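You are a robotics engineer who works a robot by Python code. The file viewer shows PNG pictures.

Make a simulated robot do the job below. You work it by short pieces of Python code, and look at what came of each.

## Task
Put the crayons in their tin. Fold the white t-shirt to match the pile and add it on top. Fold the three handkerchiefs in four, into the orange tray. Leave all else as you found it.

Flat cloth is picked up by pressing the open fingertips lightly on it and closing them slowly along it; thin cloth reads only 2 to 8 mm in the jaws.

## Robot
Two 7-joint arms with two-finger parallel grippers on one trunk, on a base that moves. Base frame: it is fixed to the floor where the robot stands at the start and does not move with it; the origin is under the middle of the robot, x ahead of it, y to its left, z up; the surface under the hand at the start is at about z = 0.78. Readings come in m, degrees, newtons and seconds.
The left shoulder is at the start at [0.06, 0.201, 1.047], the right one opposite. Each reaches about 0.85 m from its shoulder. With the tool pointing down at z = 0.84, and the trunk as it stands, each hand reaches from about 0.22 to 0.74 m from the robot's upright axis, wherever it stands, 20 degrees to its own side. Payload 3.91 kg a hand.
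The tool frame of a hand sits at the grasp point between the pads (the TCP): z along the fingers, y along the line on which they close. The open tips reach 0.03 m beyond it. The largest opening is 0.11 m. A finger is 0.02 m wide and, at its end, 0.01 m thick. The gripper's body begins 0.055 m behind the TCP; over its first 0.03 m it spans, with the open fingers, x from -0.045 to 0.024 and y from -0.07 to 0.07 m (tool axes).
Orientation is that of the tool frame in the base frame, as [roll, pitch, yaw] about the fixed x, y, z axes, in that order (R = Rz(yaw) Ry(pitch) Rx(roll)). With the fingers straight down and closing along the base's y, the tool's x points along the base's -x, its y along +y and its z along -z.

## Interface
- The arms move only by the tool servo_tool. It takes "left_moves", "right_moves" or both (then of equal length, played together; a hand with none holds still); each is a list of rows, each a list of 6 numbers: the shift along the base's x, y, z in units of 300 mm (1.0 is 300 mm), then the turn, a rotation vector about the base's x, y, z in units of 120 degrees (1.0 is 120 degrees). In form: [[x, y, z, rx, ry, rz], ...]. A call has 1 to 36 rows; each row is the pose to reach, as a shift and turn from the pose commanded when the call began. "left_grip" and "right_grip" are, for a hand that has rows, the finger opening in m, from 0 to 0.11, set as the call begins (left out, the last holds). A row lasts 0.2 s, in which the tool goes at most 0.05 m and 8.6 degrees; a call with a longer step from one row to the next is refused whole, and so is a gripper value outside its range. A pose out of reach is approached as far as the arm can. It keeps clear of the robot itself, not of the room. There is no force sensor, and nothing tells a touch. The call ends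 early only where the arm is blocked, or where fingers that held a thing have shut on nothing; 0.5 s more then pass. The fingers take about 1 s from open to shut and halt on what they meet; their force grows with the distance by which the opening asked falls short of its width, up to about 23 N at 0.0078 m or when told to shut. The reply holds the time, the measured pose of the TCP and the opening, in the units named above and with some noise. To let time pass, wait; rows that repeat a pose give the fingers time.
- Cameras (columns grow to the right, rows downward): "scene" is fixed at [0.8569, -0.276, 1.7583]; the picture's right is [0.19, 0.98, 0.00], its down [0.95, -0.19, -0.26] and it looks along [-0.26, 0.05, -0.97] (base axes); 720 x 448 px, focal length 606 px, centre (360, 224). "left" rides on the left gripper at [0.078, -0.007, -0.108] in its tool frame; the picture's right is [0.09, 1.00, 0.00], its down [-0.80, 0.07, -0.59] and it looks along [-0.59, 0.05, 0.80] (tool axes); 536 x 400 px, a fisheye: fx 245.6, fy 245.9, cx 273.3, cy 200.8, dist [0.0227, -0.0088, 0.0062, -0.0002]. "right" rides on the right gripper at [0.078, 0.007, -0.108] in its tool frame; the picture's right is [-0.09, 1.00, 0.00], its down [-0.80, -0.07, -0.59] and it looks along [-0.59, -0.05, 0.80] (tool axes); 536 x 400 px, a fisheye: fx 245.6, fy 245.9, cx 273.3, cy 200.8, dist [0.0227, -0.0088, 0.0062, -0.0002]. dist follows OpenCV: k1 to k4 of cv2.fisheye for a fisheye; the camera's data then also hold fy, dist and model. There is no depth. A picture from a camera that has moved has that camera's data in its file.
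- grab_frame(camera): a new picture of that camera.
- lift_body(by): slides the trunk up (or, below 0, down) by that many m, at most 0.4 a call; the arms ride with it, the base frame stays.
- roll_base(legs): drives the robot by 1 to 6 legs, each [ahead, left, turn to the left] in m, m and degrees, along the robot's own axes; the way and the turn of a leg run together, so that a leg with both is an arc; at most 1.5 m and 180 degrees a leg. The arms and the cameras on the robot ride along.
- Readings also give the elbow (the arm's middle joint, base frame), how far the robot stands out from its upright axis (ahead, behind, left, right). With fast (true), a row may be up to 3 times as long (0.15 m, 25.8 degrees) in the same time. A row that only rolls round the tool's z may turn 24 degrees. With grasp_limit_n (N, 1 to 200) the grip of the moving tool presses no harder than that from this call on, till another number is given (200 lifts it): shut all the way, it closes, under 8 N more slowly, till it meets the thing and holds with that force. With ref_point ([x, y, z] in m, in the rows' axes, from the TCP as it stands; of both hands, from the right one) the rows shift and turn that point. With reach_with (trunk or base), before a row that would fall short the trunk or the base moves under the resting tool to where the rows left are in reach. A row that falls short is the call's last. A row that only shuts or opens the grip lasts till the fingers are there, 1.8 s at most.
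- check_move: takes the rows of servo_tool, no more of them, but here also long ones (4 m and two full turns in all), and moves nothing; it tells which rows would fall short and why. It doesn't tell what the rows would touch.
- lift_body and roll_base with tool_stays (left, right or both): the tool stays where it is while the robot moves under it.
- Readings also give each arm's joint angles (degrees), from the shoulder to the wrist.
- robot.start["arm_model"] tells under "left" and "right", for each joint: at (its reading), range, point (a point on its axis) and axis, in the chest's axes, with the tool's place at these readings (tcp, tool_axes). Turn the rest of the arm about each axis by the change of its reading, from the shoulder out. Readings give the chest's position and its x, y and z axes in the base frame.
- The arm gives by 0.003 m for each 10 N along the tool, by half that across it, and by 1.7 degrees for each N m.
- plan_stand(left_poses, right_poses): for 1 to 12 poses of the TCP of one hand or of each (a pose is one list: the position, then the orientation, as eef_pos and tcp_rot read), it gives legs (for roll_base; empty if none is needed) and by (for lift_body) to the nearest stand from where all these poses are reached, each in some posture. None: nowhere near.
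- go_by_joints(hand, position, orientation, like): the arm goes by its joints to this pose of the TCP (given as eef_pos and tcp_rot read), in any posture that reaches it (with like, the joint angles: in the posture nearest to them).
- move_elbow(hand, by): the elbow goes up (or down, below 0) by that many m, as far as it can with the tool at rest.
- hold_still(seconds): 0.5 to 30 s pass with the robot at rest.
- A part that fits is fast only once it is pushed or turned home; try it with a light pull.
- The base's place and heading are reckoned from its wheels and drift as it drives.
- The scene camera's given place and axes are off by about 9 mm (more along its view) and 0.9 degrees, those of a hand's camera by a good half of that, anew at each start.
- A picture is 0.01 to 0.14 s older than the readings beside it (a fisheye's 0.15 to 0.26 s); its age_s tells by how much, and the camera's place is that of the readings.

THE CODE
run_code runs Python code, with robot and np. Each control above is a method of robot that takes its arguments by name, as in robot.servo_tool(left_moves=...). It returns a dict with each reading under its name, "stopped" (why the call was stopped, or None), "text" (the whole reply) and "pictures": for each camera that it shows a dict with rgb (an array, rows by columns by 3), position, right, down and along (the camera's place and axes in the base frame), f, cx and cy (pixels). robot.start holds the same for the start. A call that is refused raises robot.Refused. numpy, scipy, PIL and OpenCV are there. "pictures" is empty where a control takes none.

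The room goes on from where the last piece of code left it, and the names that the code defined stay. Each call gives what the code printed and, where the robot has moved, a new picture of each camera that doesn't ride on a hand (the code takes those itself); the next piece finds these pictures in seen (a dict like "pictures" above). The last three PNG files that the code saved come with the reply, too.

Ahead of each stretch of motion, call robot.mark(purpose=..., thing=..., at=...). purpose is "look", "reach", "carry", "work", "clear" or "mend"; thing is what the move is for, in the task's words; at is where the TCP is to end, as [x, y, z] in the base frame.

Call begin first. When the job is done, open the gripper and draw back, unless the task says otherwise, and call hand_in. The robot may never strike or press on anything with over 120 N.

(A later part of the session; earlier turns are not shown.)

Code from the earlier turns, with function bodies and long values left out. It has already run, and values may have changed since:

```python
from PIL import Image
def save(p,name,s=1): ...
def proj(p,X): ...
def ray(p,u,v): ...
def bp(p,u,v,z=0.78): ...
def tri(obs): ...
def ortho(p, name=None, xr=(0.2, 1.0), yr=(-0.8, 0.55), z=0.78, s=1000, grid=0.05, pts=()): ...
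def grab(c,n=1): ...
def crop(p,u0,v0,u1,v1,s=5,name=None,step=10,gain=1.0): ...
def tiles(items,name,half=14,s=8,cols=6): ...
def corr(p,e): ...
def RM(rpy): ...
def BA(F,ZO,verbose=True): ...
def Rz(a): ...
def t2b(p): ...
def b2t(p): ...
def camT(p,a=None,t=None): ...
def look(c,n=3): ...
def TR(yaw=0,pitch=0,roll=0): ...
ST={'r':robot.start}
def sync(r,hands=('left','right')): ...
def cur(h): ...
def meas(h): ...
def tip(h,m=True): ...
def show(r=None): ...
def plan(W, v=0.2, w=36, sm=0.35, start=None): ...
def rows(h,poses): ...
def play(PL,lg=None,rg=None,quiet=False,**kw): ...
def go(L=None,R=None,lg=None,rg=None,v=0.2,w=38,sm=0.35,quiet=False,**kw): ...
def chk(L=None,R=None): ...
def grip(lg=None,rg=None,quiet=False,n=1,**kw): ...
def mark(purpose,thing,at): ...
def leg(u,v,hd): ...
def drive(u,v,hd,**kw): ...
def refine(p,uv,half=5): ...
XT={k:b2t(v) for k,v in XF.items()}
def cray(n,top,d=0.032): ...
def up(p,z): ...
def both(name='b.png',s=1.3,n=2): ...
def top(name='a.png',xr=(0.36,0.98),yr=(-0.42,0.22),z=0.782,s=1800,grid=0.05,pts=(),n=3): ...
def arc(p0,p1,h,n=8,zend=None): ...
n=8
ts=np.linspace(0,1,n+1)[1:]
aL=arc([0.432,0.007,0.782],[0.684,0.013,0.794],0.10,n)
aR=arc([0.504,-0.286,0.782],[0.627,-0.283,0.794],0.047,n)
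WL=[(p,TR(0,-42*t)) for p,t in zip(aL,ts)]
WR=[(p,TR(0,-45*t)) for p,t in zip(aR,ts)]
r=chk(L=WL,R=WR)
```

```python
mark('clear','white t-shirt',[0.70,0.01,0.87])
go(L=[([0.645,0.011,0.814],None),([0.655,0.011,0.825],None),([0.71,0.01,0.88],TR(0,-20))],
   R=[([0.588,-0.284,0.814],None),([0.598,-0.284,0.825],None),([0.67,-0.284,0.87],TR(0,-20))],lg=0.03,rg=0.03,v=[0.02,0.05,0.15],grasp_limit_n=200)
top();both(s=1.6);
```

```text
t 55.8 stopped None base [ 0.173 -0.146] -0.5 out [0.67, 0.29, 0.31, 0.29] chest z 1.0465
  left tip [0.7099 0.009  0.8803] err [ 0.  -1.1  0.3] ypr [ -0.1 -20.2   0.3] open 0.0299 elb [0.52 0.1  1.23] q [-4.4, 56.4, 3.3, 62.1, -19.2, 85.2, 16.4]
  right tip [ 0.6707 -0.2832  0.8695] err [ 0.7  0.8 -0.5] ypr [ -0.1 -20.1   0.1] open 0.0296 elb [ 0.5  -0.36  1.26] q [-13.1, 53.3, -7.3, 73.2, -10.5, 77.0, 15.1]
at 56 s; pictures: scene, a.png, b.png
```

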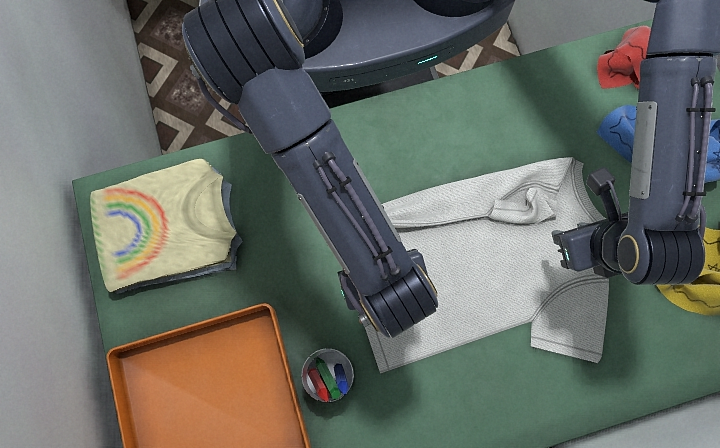

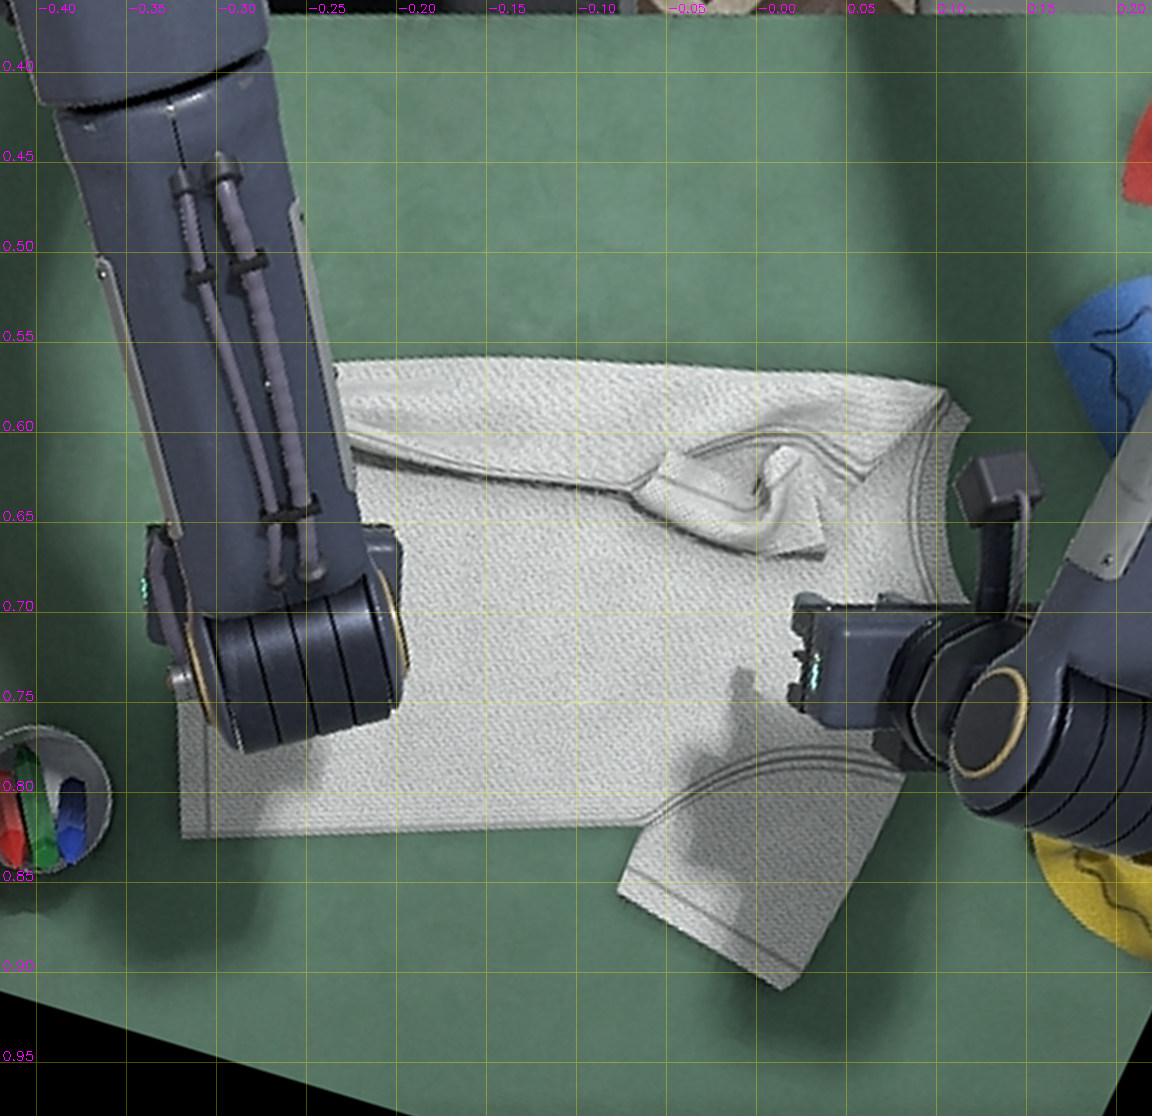

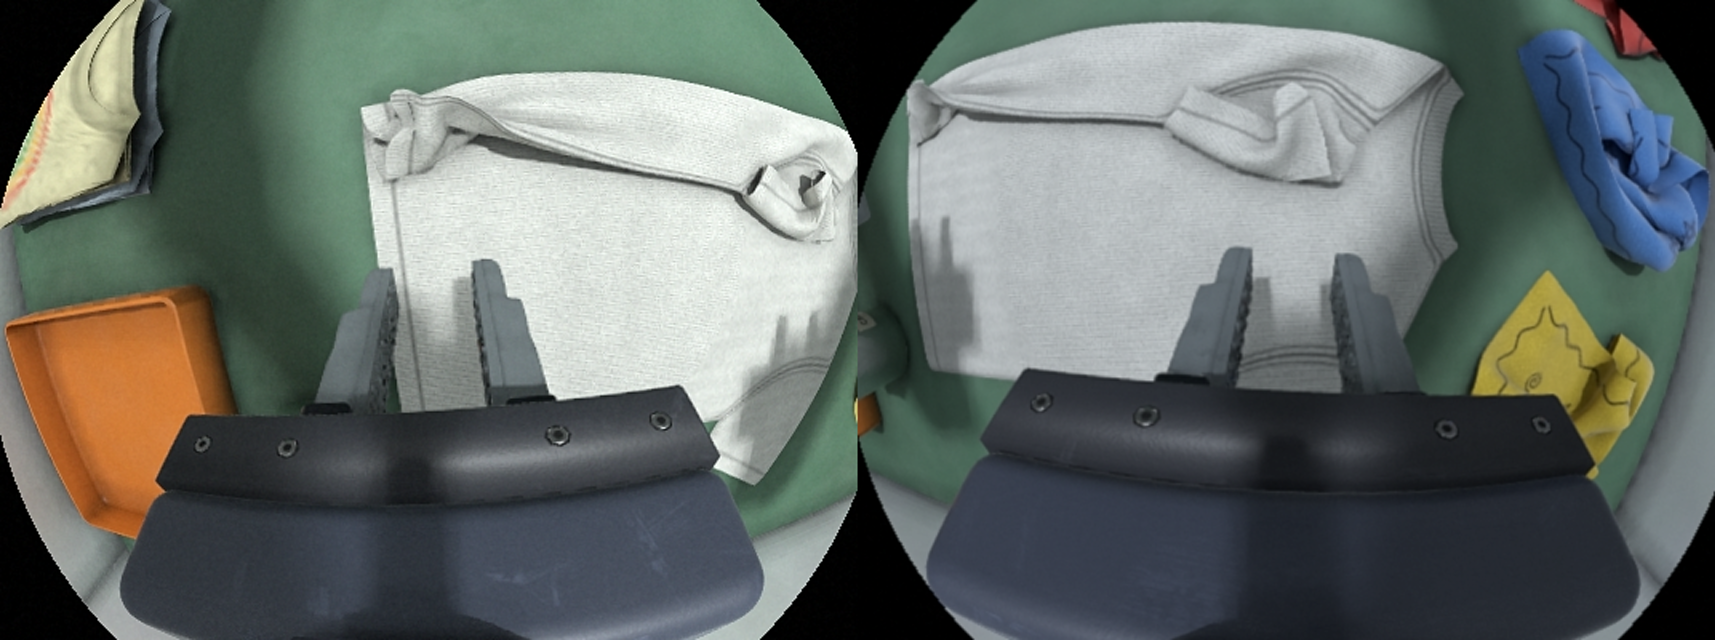

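```python
L8,R8,S8=look('left',8),look('right',8),look('scene',8)
a=crop(R8,210,35,330,135,7);b=crop(L8,170,20,360,135,6);c=crop(R8,440,70,536,170,7);d=crop(L8,15,35,95,105,8);e=crop(S8,475,150,595,240,7)
def hs(ims):
    H=max(i.shape[0] for i in ims);return np.hstack([np.pad(i,((0,H-i.shape[0]),(0,6),(0,0))) for i in ims])
def sv(im,name): Image.fromarray(im).save(name)
sv(hs([a,d]),'a.png');sv(b,'b.png');sv(hs([c,e]),'c.png')
```

```text
at 56 s; pictures: a.png, b.png, c.png
```

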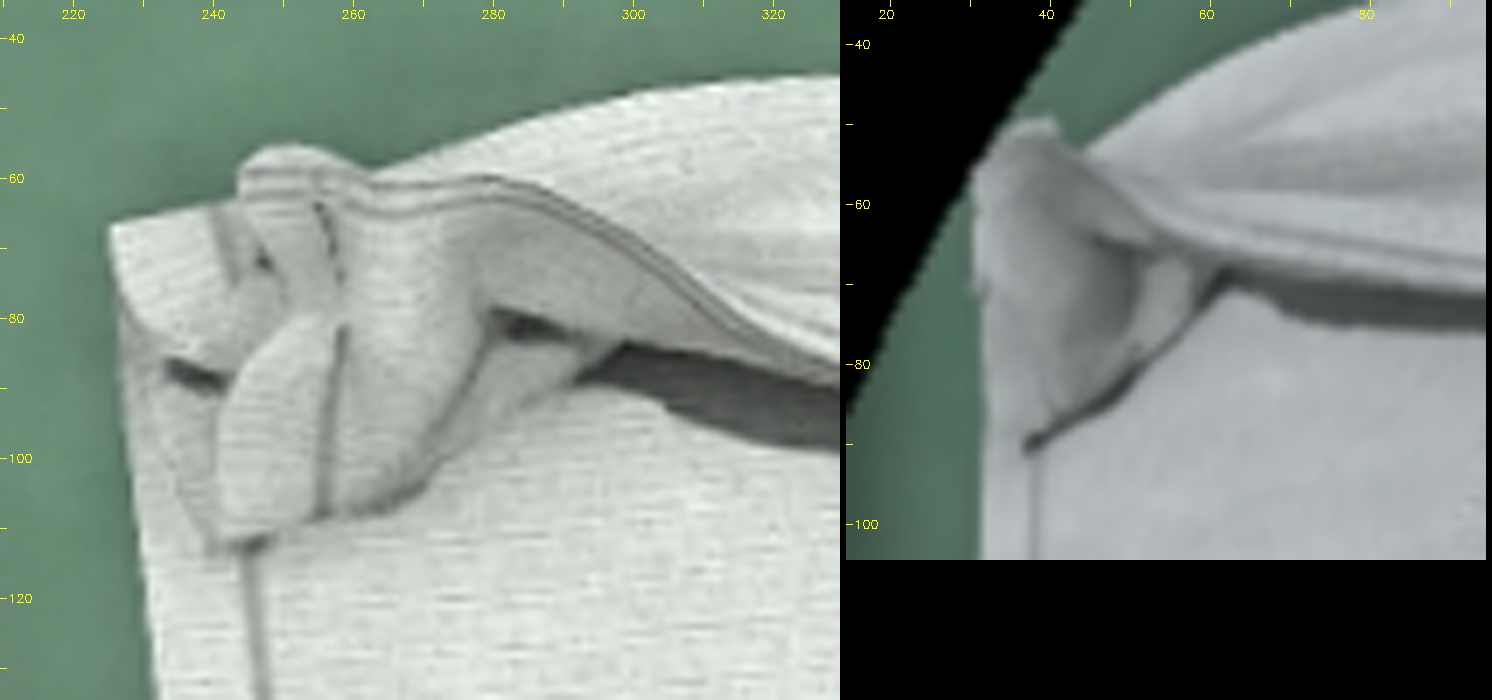

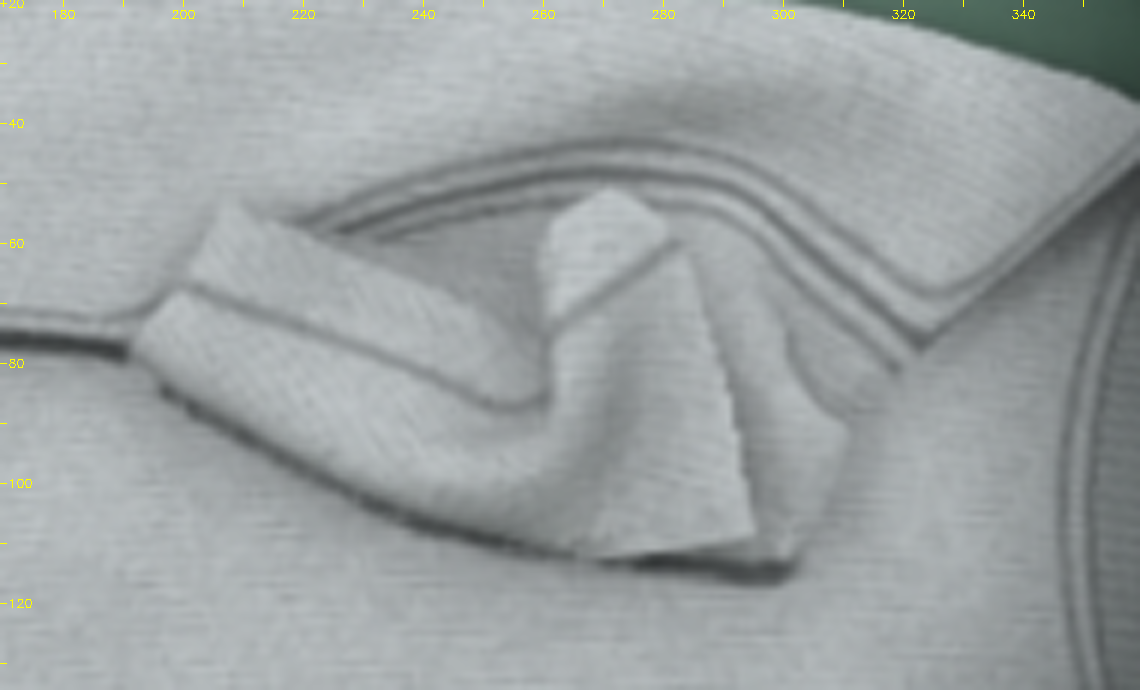

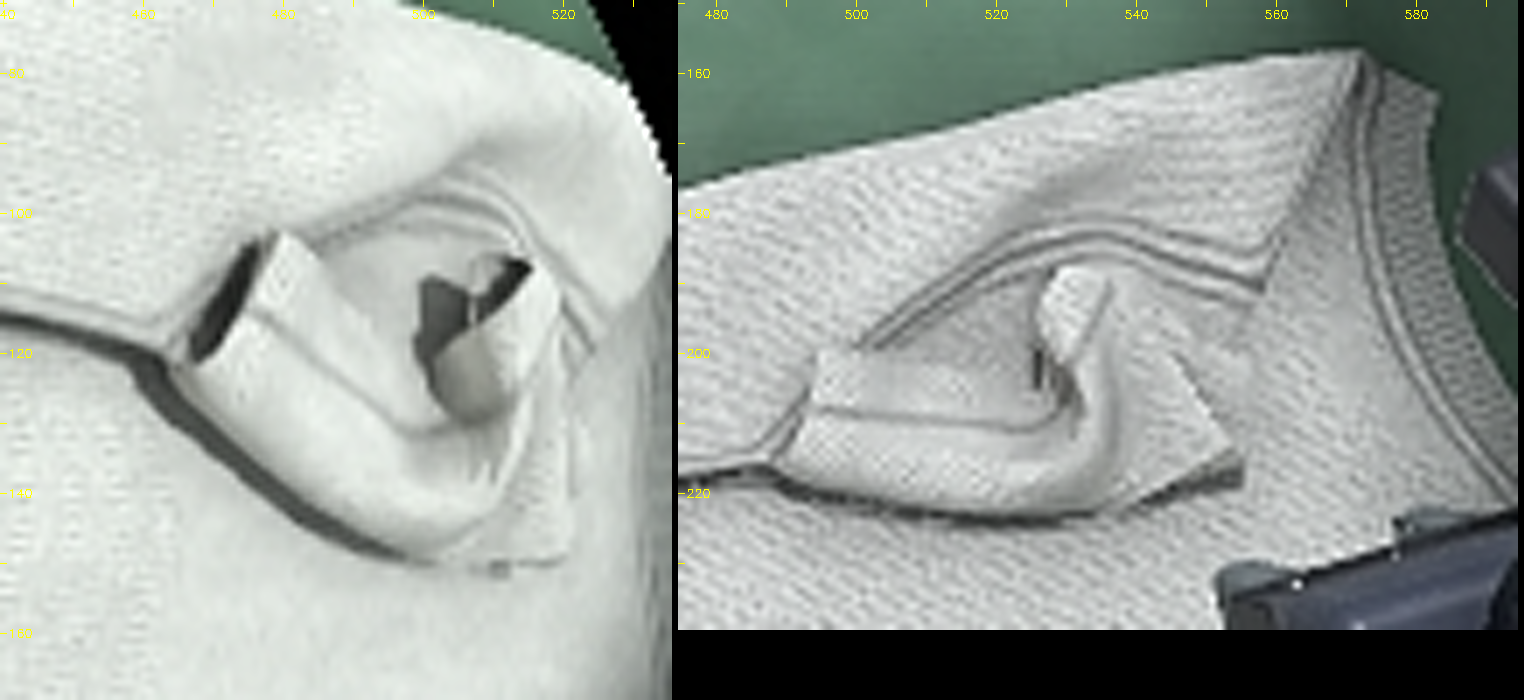

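```python
for k,o in {'so':[(L8,271,51),(S8,529.5,187.5),(R8,515,107)],'cuffline':[(L8,283,60),(S8,536.5,190),(R8,519,111)],'si':[(L8,207,53),(S8,494.5,199.5),(R8,479,102.5)],'turn':[(L8,295,109),(S8,555,215.5)],'ap':[(L8,191,78),(S8,488,215),(R8,463,119)],'sh':[(L8,323,76),(S8,558,190.5)],
 'hembump':[(R8,251,55),(L8,39,49)],'hemfar':[(R8,243,112),(L8,37.5,89)],'hemside':[(R8,279,60),(L8,45,55)],'hemfold':[(R8,298,83),(L8,62,68)]}.items():
    X,e=tri(o);print(k,np.round(X,4),np.round(e,4))
print(bp(R8,225,67,0.788))
```

```text
so [0.6135 0.0042 0.8121] [0.0005 0.0005 0.    ]
cuffline [0.6192 0.0154 0.8092] [0.0007 0.0016 0.0022]
si [ 0.6143 -0.0554  0.8044] [0.0005 0.0008 0.0003]
turn [0.6664 0.031  0.7999] [0.0024 0.0024]
ap [ 0.6347 -0.072   0.7934] [0.0013 0.0001 0.0013]
sh [0.6265 0.0575 0.7878] [0.0009 0.0009]
hembump [ 0.5704 -0.2958  0.7992] [0.0001 0.0001]
hemfar [ 0.6215 -0.3101  0.783 ] [0.0004 0.0004]
hemside [ 0.5829 -0.2715  0.8069] [0.0026 0.0026]
hemfold [ 0.6007 -0.2553  0.7875] [0.0017 0.0017]
[ 0.57541274 -0.32289124  0.788     ]
at 56 s; pictures: none, as the robot has not moved
```

```python
sync(ST['r'])
mark('mend','white t-shirt',[0.745,-0.015,0.789])
go(L=[([0.60,-0.016,0.85],TR(0,15)),([0.582,-0.016,0.82],TR(0,20)),([0.59,-0.016,0.802],None),([0.62,-0.016,0.797],None),([0.665,-0.016,0.791],TR(0,5)),([0.75,-0.012,0.788],TR(0,-10)),([0.77,-0.012,0.85],TR(0,0))],
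   R=[([0.565,-0.29,0.845],TR(0,10)),([0.542,-0.29,0.815],TR(0,15)),([0.548,-0.29,0.797],None),([0.572,-0.29,0.795],None),([0.605,-0.29,0.791],TR(0,5)),([0.67,-0.292,0.788],TR(0,-10)),([0.70,-0.292,0.85],TR(0,0))],lg=0.045,rg=0.02,v=[0.2,0.12,0.08,0.06,0.06,0.07,0.15],sm=0.25)
top();both(s=1.6);
```

```text
t 61.0 stopped None base [ 0.173 -0.146] -0.5 out [0.65, 0.29, 0.34, 0.31] chest z 1.0466
  left tip [ 0.77   -0.0114  0.8502] err [0.1 0.6 0.2] ypr [-0.1 -0.1 -0.1] open 0.0449 elb [0.52 0.11 1.23] q [-1.1, 56.1, 12.0, 68.5, -33.6, 63.4, 25.9]
  right tip [ 0.7003 -0.2927  0.8502] err [ 0.3 -0.7  0.2] ypr [-0.1 -0.  -0. ] open 0.0197 elb [ 0.47 -0.39  1.28] q [-9.9, 46.4, -2.0, 87.4, -23.9, 51.6, 23.9]
at 61 s; pictures: scene, a.png, b.png
```

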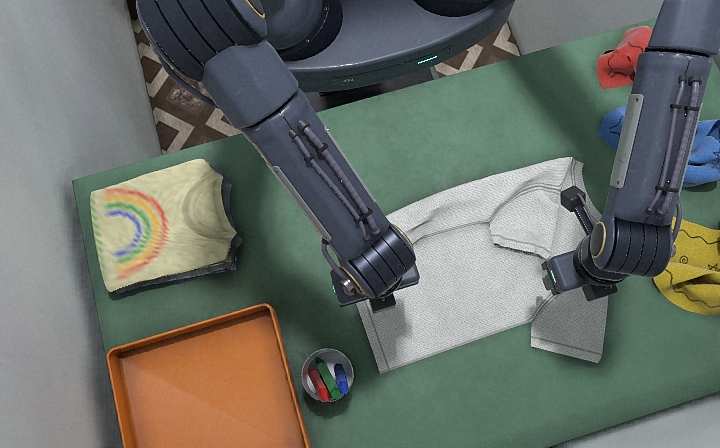

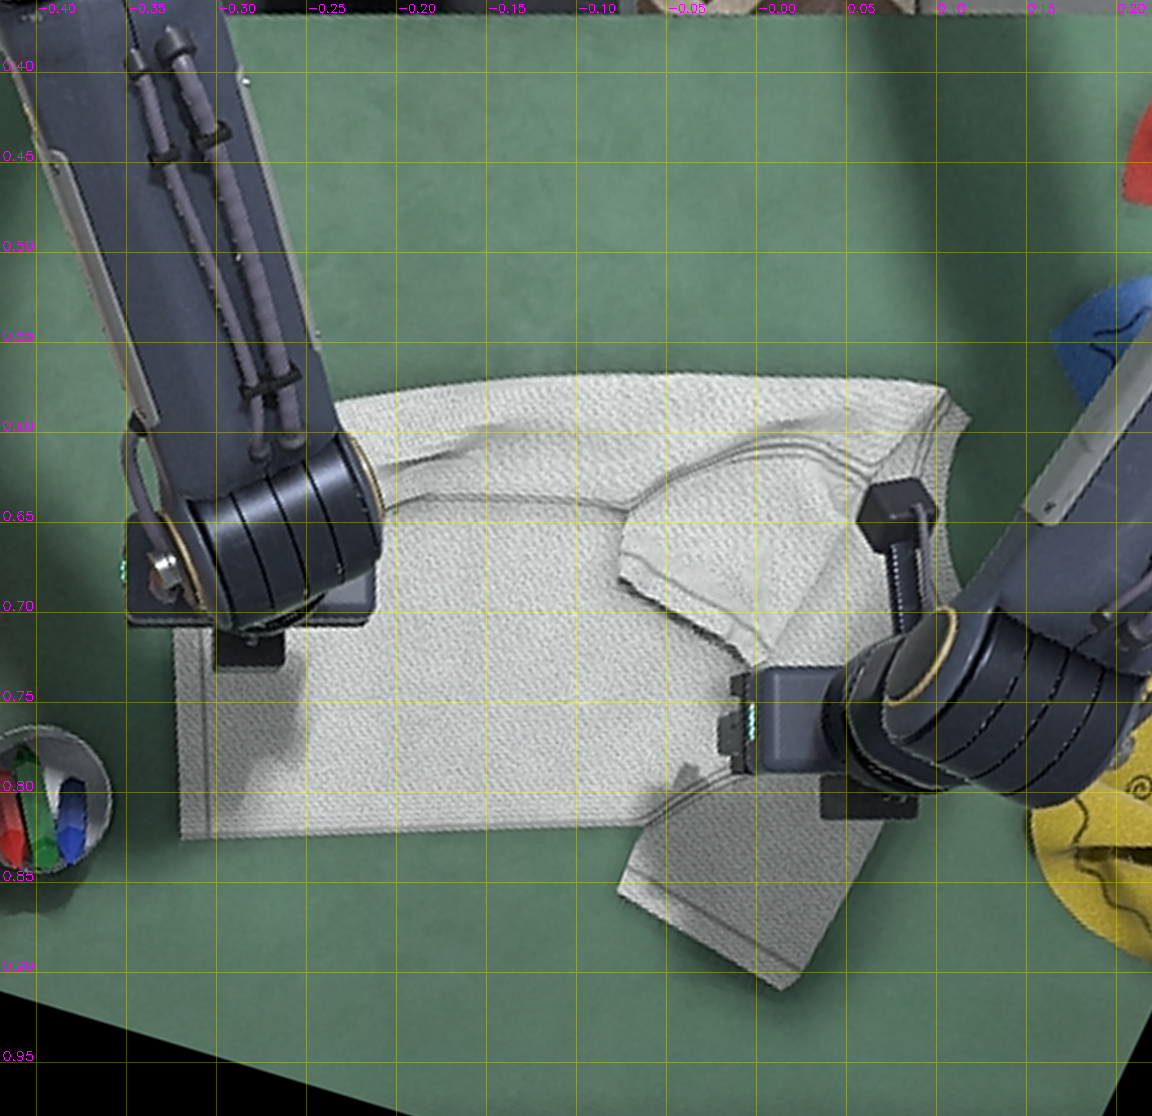

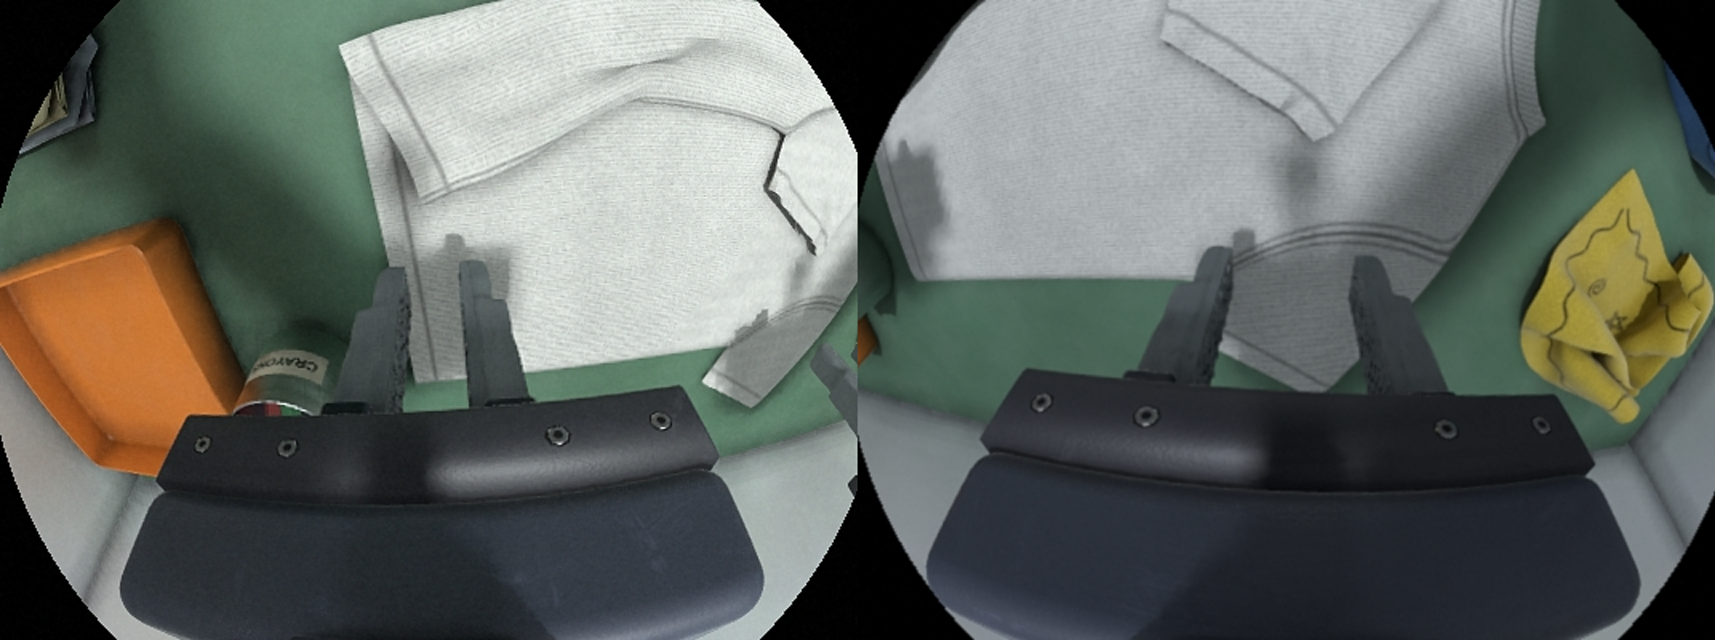

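```python
sync(ST['r'])
GL=np.array([0.883,0.002,0.780]);GR=np.array([0.819,-0.285,0.780])
WL=[([0.87,0.002,0.835],TR(0,10)),(up(GL,0.80),None)];WR=[([0.81,-0.285,0.835],TR(0,0)),(up(GR,0.80),None)]
r=chk(L=WL+[(GL,None)],R=WR+[(GR,None)])
if 'every row is in reach' in r['text']:
    mark('reach','white t-shirt',GL)
    go(L=WL,R=WR,lg=0.038,rg=0.036,v=[0.18,0.1])
    l,r=both()
    a=ortho(l,None,xr=(0.79,0.95),yr=(-0.09,0.09),z=0.782,s=3500,grid=0.02,pts=[GL+[0,-0.019,0],GL+[0,0.019,0]])
    b=ortho(r,None,xr=(0.73,0.89),yr=(-0.37,-0.2),z=0.782,s=3500,grid=0.02,pts=[GR+[0,-0.018,0],GR+[0,0.018,0]])
    sv(hs([b,a]),'a.png')
```

```text
5 every row is in reach
t 62.9 stopped None base [ 0.173 -0.146] -0.5 out [0.74, 0.29, 0.31, 0.29] chest z 1.0463
  left tip [0.8825 0.002  0.8002] err [-0.5  0.1  0.2] ypr [-0.1 10.  -0.2] open 0.038 elb [0.56 0.09 1.14] q [0.5, 72.5, 12.1, 42.9, -37.0, 60.1, 18.3]
  right tip [ 0.8188 -0.2849  0.8   ] err [-0.2  0.1 -0. ] ypr [-0.1 -0.1 -0.1] open 0.0357 elb [ 0.55 -0.36  1.17] q [-6.3, 68.8, -0.7, 50.9, -21.6, 64.0, 15.8]
at 63 s; pictures: scene, b.png, a.png
```

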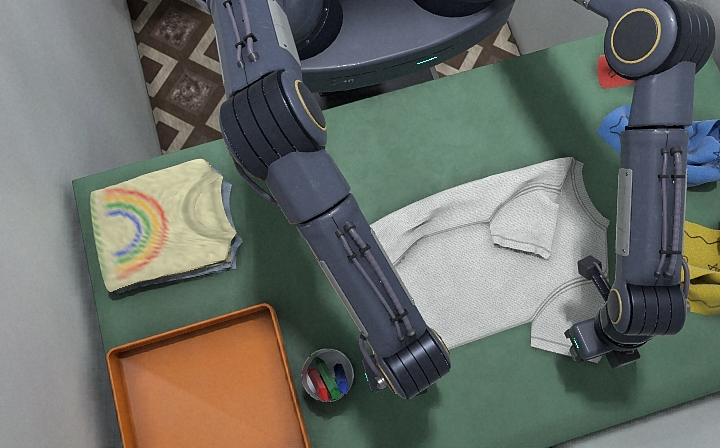

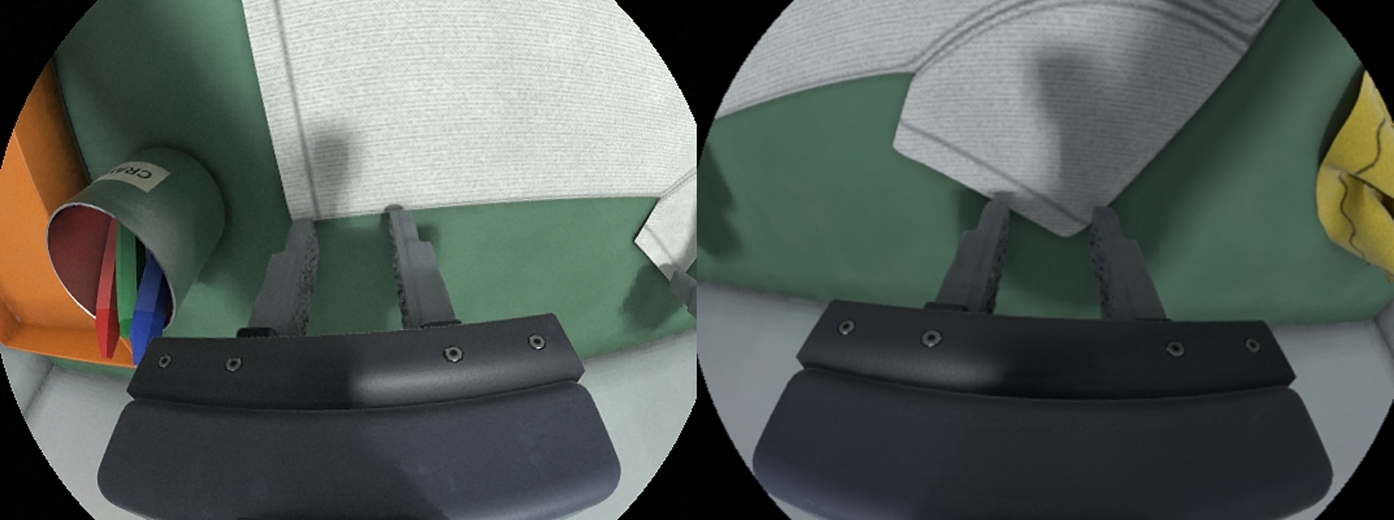

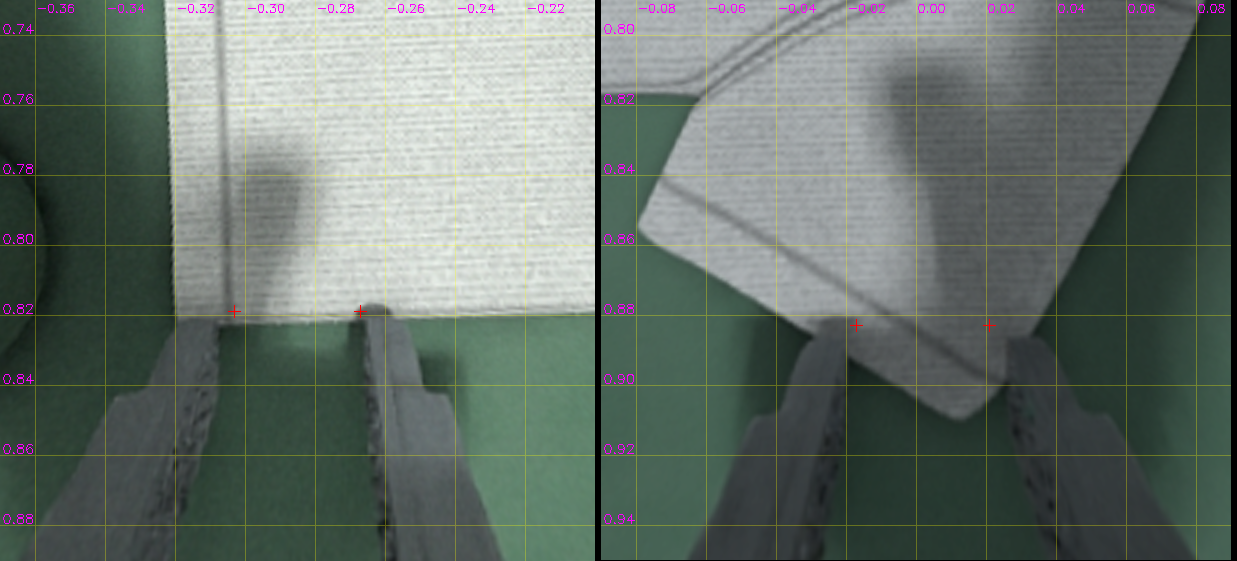

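```python
GL=np.array([0.884,0.002,0.7812]);GR=np.array([0.817,-0.287,0.780])
go(L=[(GL,None)],R=[(GR,None)],v=0.06)
grip(lg=0.0,rg=0.0,grasp_limit_n=7.5)
top();both();
```

```text
t 63.9 stopped None base [ 0.173 -0.146] -0.5 out [0.74, 0.29, 0.31, 0.29] chest z 1.0466
  left tip [0.8845 0.0018 0.784 ] err [ 0.4 -0.   2.8] ypr [-0.1 10.2 -0.2] open 0.038 elb [0.56 0.09 1.13] q [0.8, 74.6, 11.7, 41.6, -37.0, 59.0, 18.0]
  right tip [ 0.8172 -0.2865  0.782 ] err [0.2 0.6 2. ] ypr [-0.1 -0.  -0.1] open 0.0357 elb [ 0.55 -0.36  1.16] q [-5.7, 70.3, -1.0, 51.3, -21.7, 62.0, 15.8]
t 67.3 stopped None base [ 0.173 -0.146] -0.5 out [0.74, 0.29, 0.31, 0.29] chest z 1.0464
  left tip [0.8846 0.0019 0.7839] err [0.5 0.  2.7] ypr [ 0.1 10.1 -0.4] open 0.0043 elb [0.56 0.09 1.13] q [0.8, 74.6, 11.7, 41.5, -36.8, 59.0, 18.1]
  right tip [ 0.8174 -0.2868  0.7819] err [0.5 0.4 1.9] ypr [ 0.1 -0.1 -0.3] open 0.0046 elb [ 0.55 -0.36  1.16] q [-5.8, 70.5, -1.1, 50.9, -21.8, 62.4, 15.6]
at 67 s; pictures: scene, a.png, b.png
```

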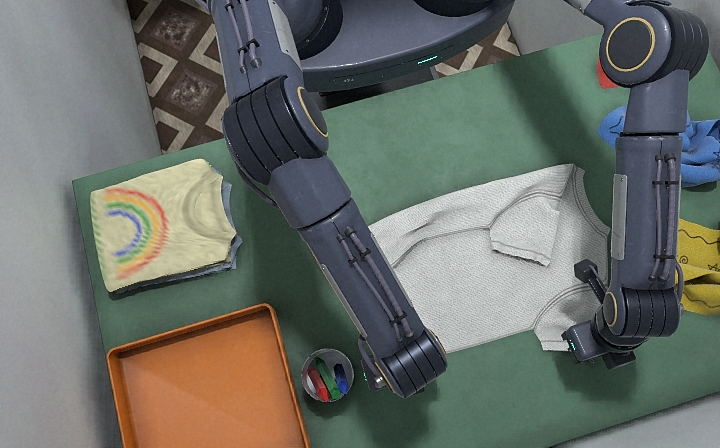

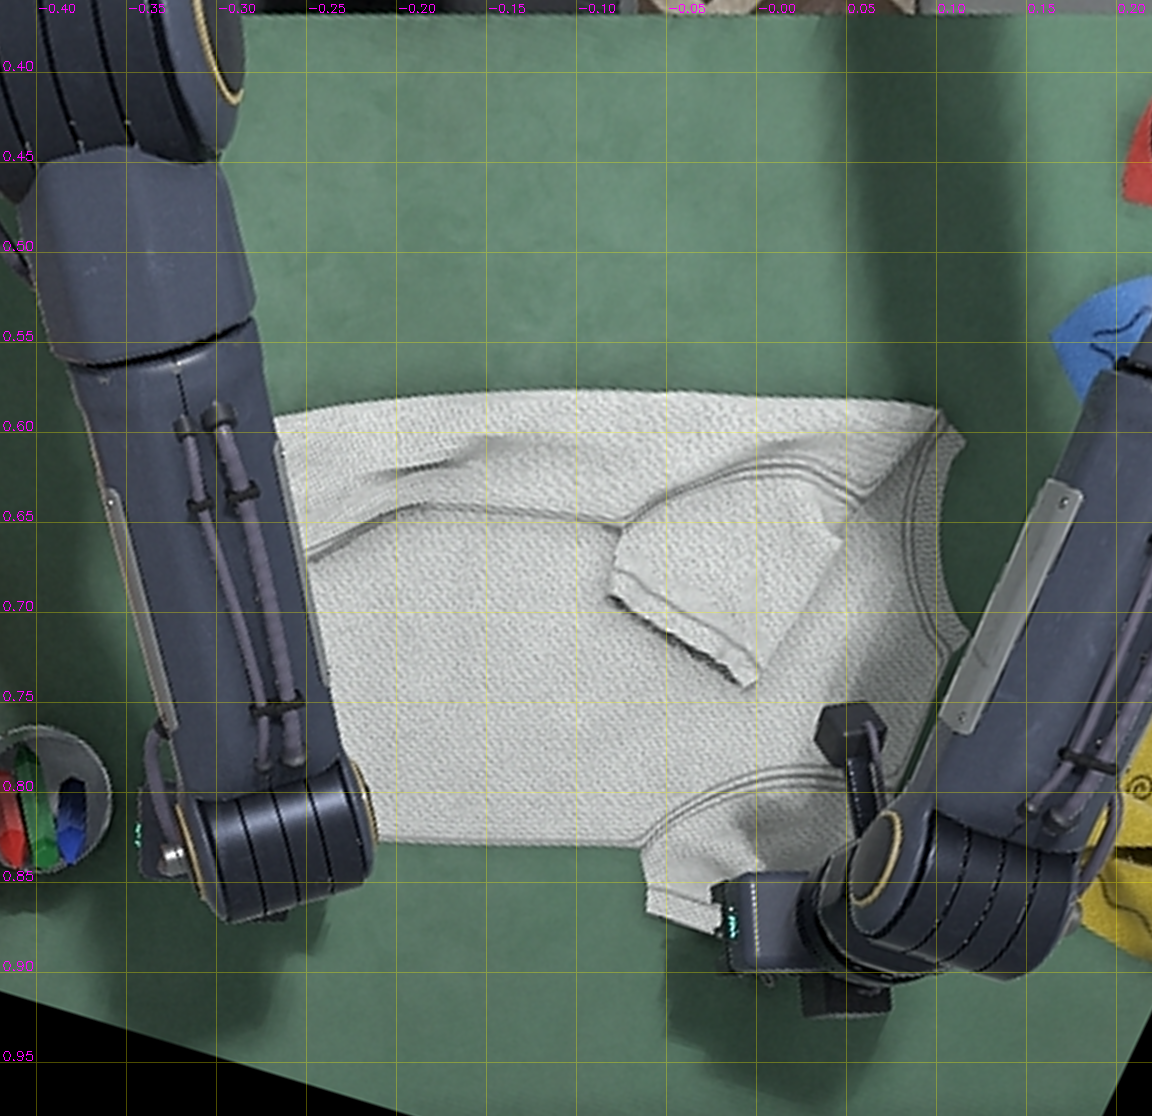

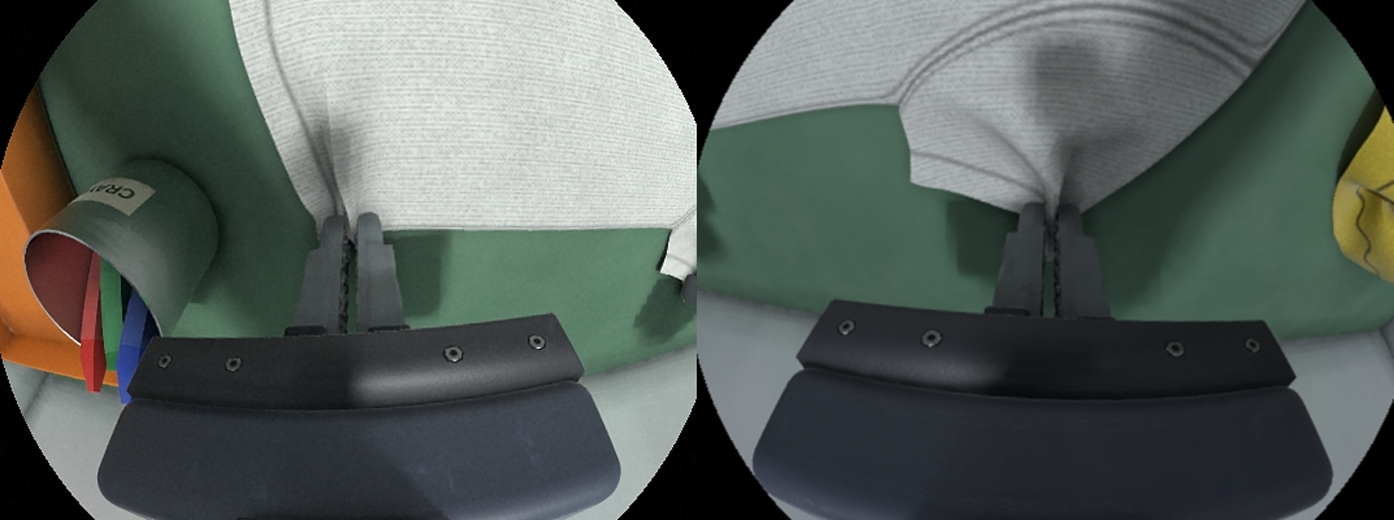

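```python
n=8;ts=np.linspace(0,1,n+1)[1:]
aL=arc([0.884,0.002,0.784],[0.688,0.0,0.812],0.085,n);aR=arc([0.817,-0.287,0.782],[0.750,-0.289,0.808],0.03,n)
WL=[(p,TR(0,10+42*t)) for p,t in zip(aL,ts)];WR=[(p,TR(0,52*t)) for p,t in zip(aR,ts)]
r=chk(L=WL,R=WR)
if 'every row is in reach' in r['text']:
    mark('work','white t-shirt',aL[-1])
    go(L=WL,R=WR,v=0.12,lg=0,rg=0,grasp_limit_n=16)
    top();both(s=1.6)
```

```text
8 every row is in reach
t 71.7 stopped None base [ 0.173 -0.146] -0.5 out [0.58, 0.29, 0.3, 0.3] chest z 1.0468
  left tip [0.6878 0.     0.8124] err [-0.2  0.2  0.4] ypr [ 0.4 51.9 -0.6] open 0.0041 elb [ 0.48 -0.03  1.27] q [-32.9, 58.3, -32.0, 128.2, 7.9, -47.9, 9.2]
  right tip [ 0.75   -0.2888  0.8081] err [0.  0.4 0. ] ypr [ 0.6 52.1 -0.8] open 0.0041 elb [ 0.45 -0.14  1.2 ] q [-49.3, 76.9, -55.4, 115.3, -10.2, -38.4, 47.9]
at 72 s; pictures: scene, a.png, b.png
```

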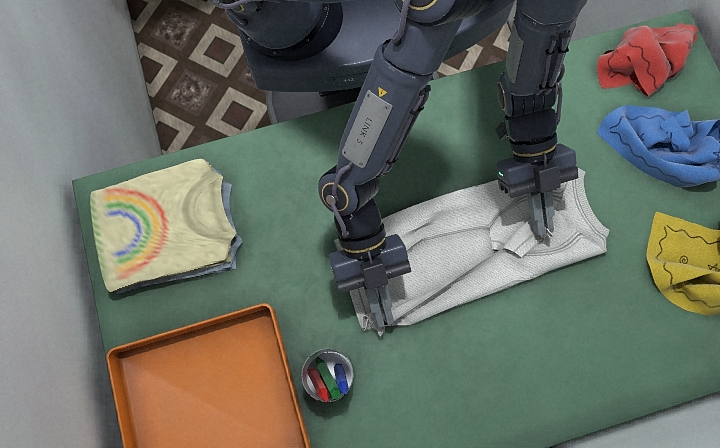

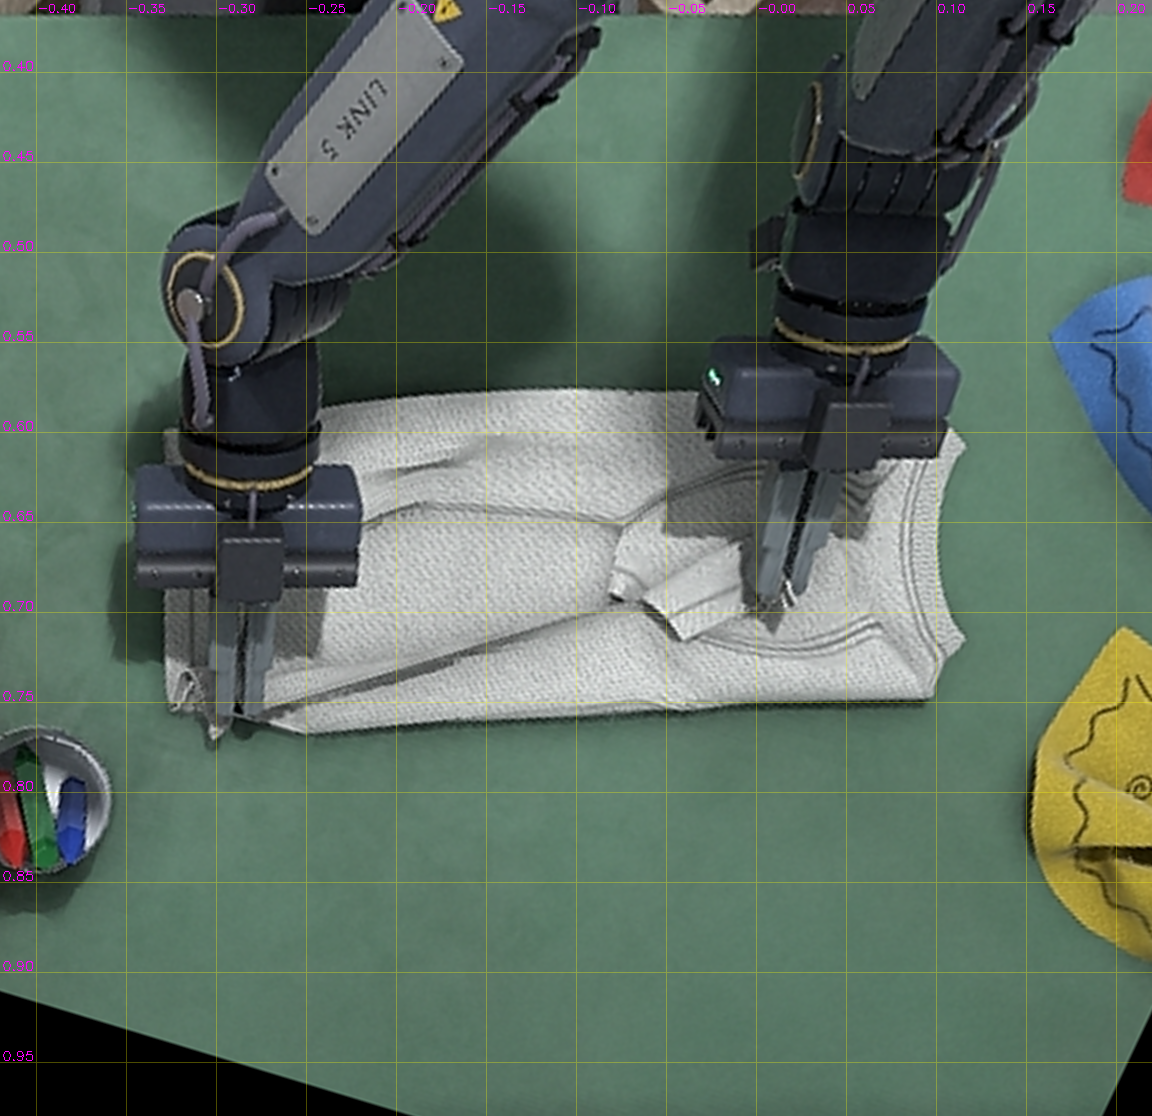

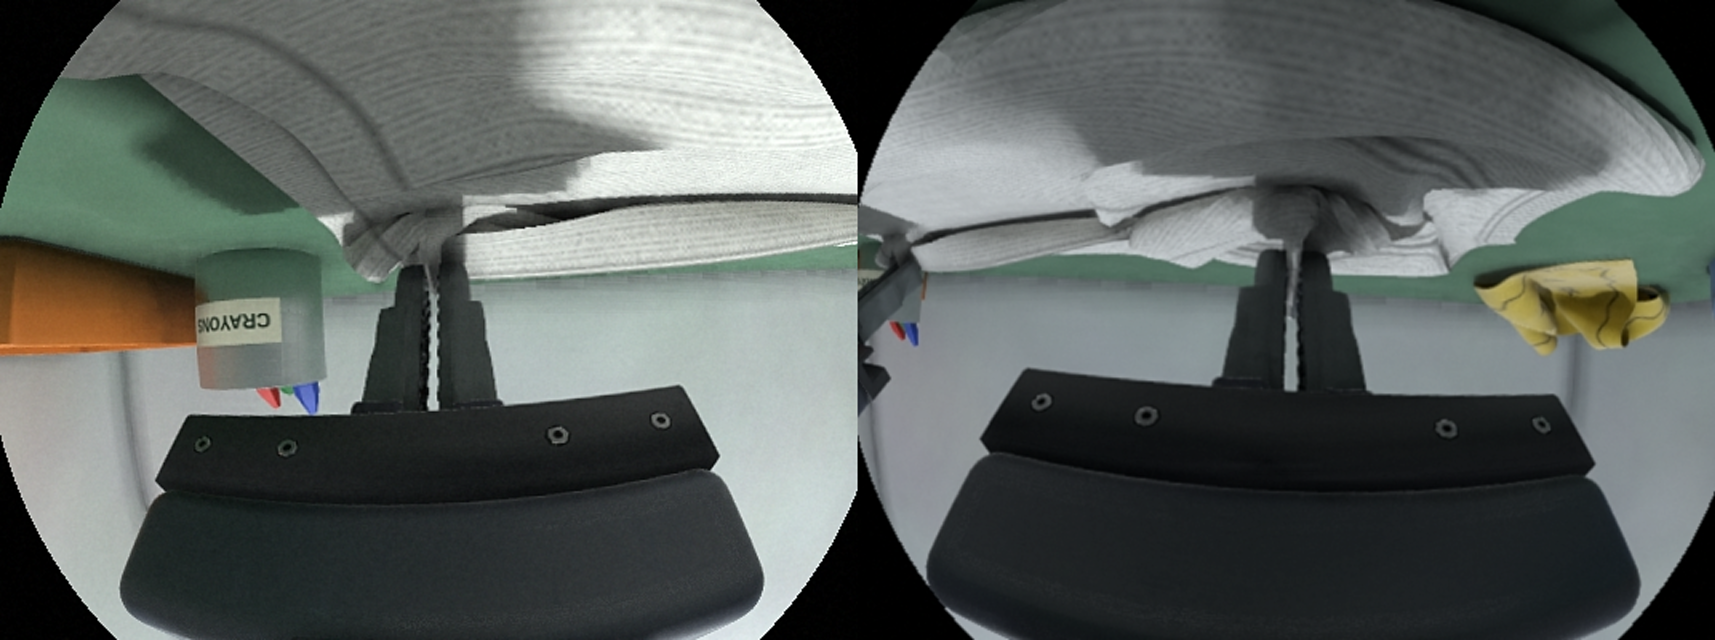

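```python
mark('clear','white t-shirt',[0.74,-0.015,0.85])
go(L=[([0.684,0.0,0.814],None),([0.678,0.0,0.825],None),([0.69,-0.01,0.865],TR(0,30)),([0.745,-0.018,0.85],TR(0,-12))],
   R=[([0.744,-0.289,0.810],None),([0.738,-0.289,0.822],None),([0.75,-0.287,0.865],TR(0,30)),([0.80,-0.287,0.85],TR(0,-8))],lg=0.04,rg=0.024,v=[0.012,0.05,0.15,0.15],grasp_limit_n=200)
S9=top();L9,R9=both(s=1.6,n=4);
```

```text
t 75.7 stopped None base [ 0.173 -0.146] -0.5 out [0.71, 0.29, 0.29, 0.29] chest z 1.0467
  left tip [ 0.7448 -0.0183  0.8505] err [-0.4 -0.2  0.6] ypr [ -0.2 -11.7  -0.2] open 0.04 elb [ 0.51 -0.01  1.23] q [-22.8, 63.5, -32.3, 61.2, 10.4, 73.6, 1.8]
  right tip [ 0.7991 -0.2867  0.8502] err [-1.   0.4  0.2] ypr [ 0.1 -7.9 -0.1] open 0.0241 elb [ 0.54 -0.36  1.18] q [-6.5, 67.2, 2.2, 45.0, -21.2, 79.5, 14.5]
at 76 s; pictures: scene, a.png, b.png
```

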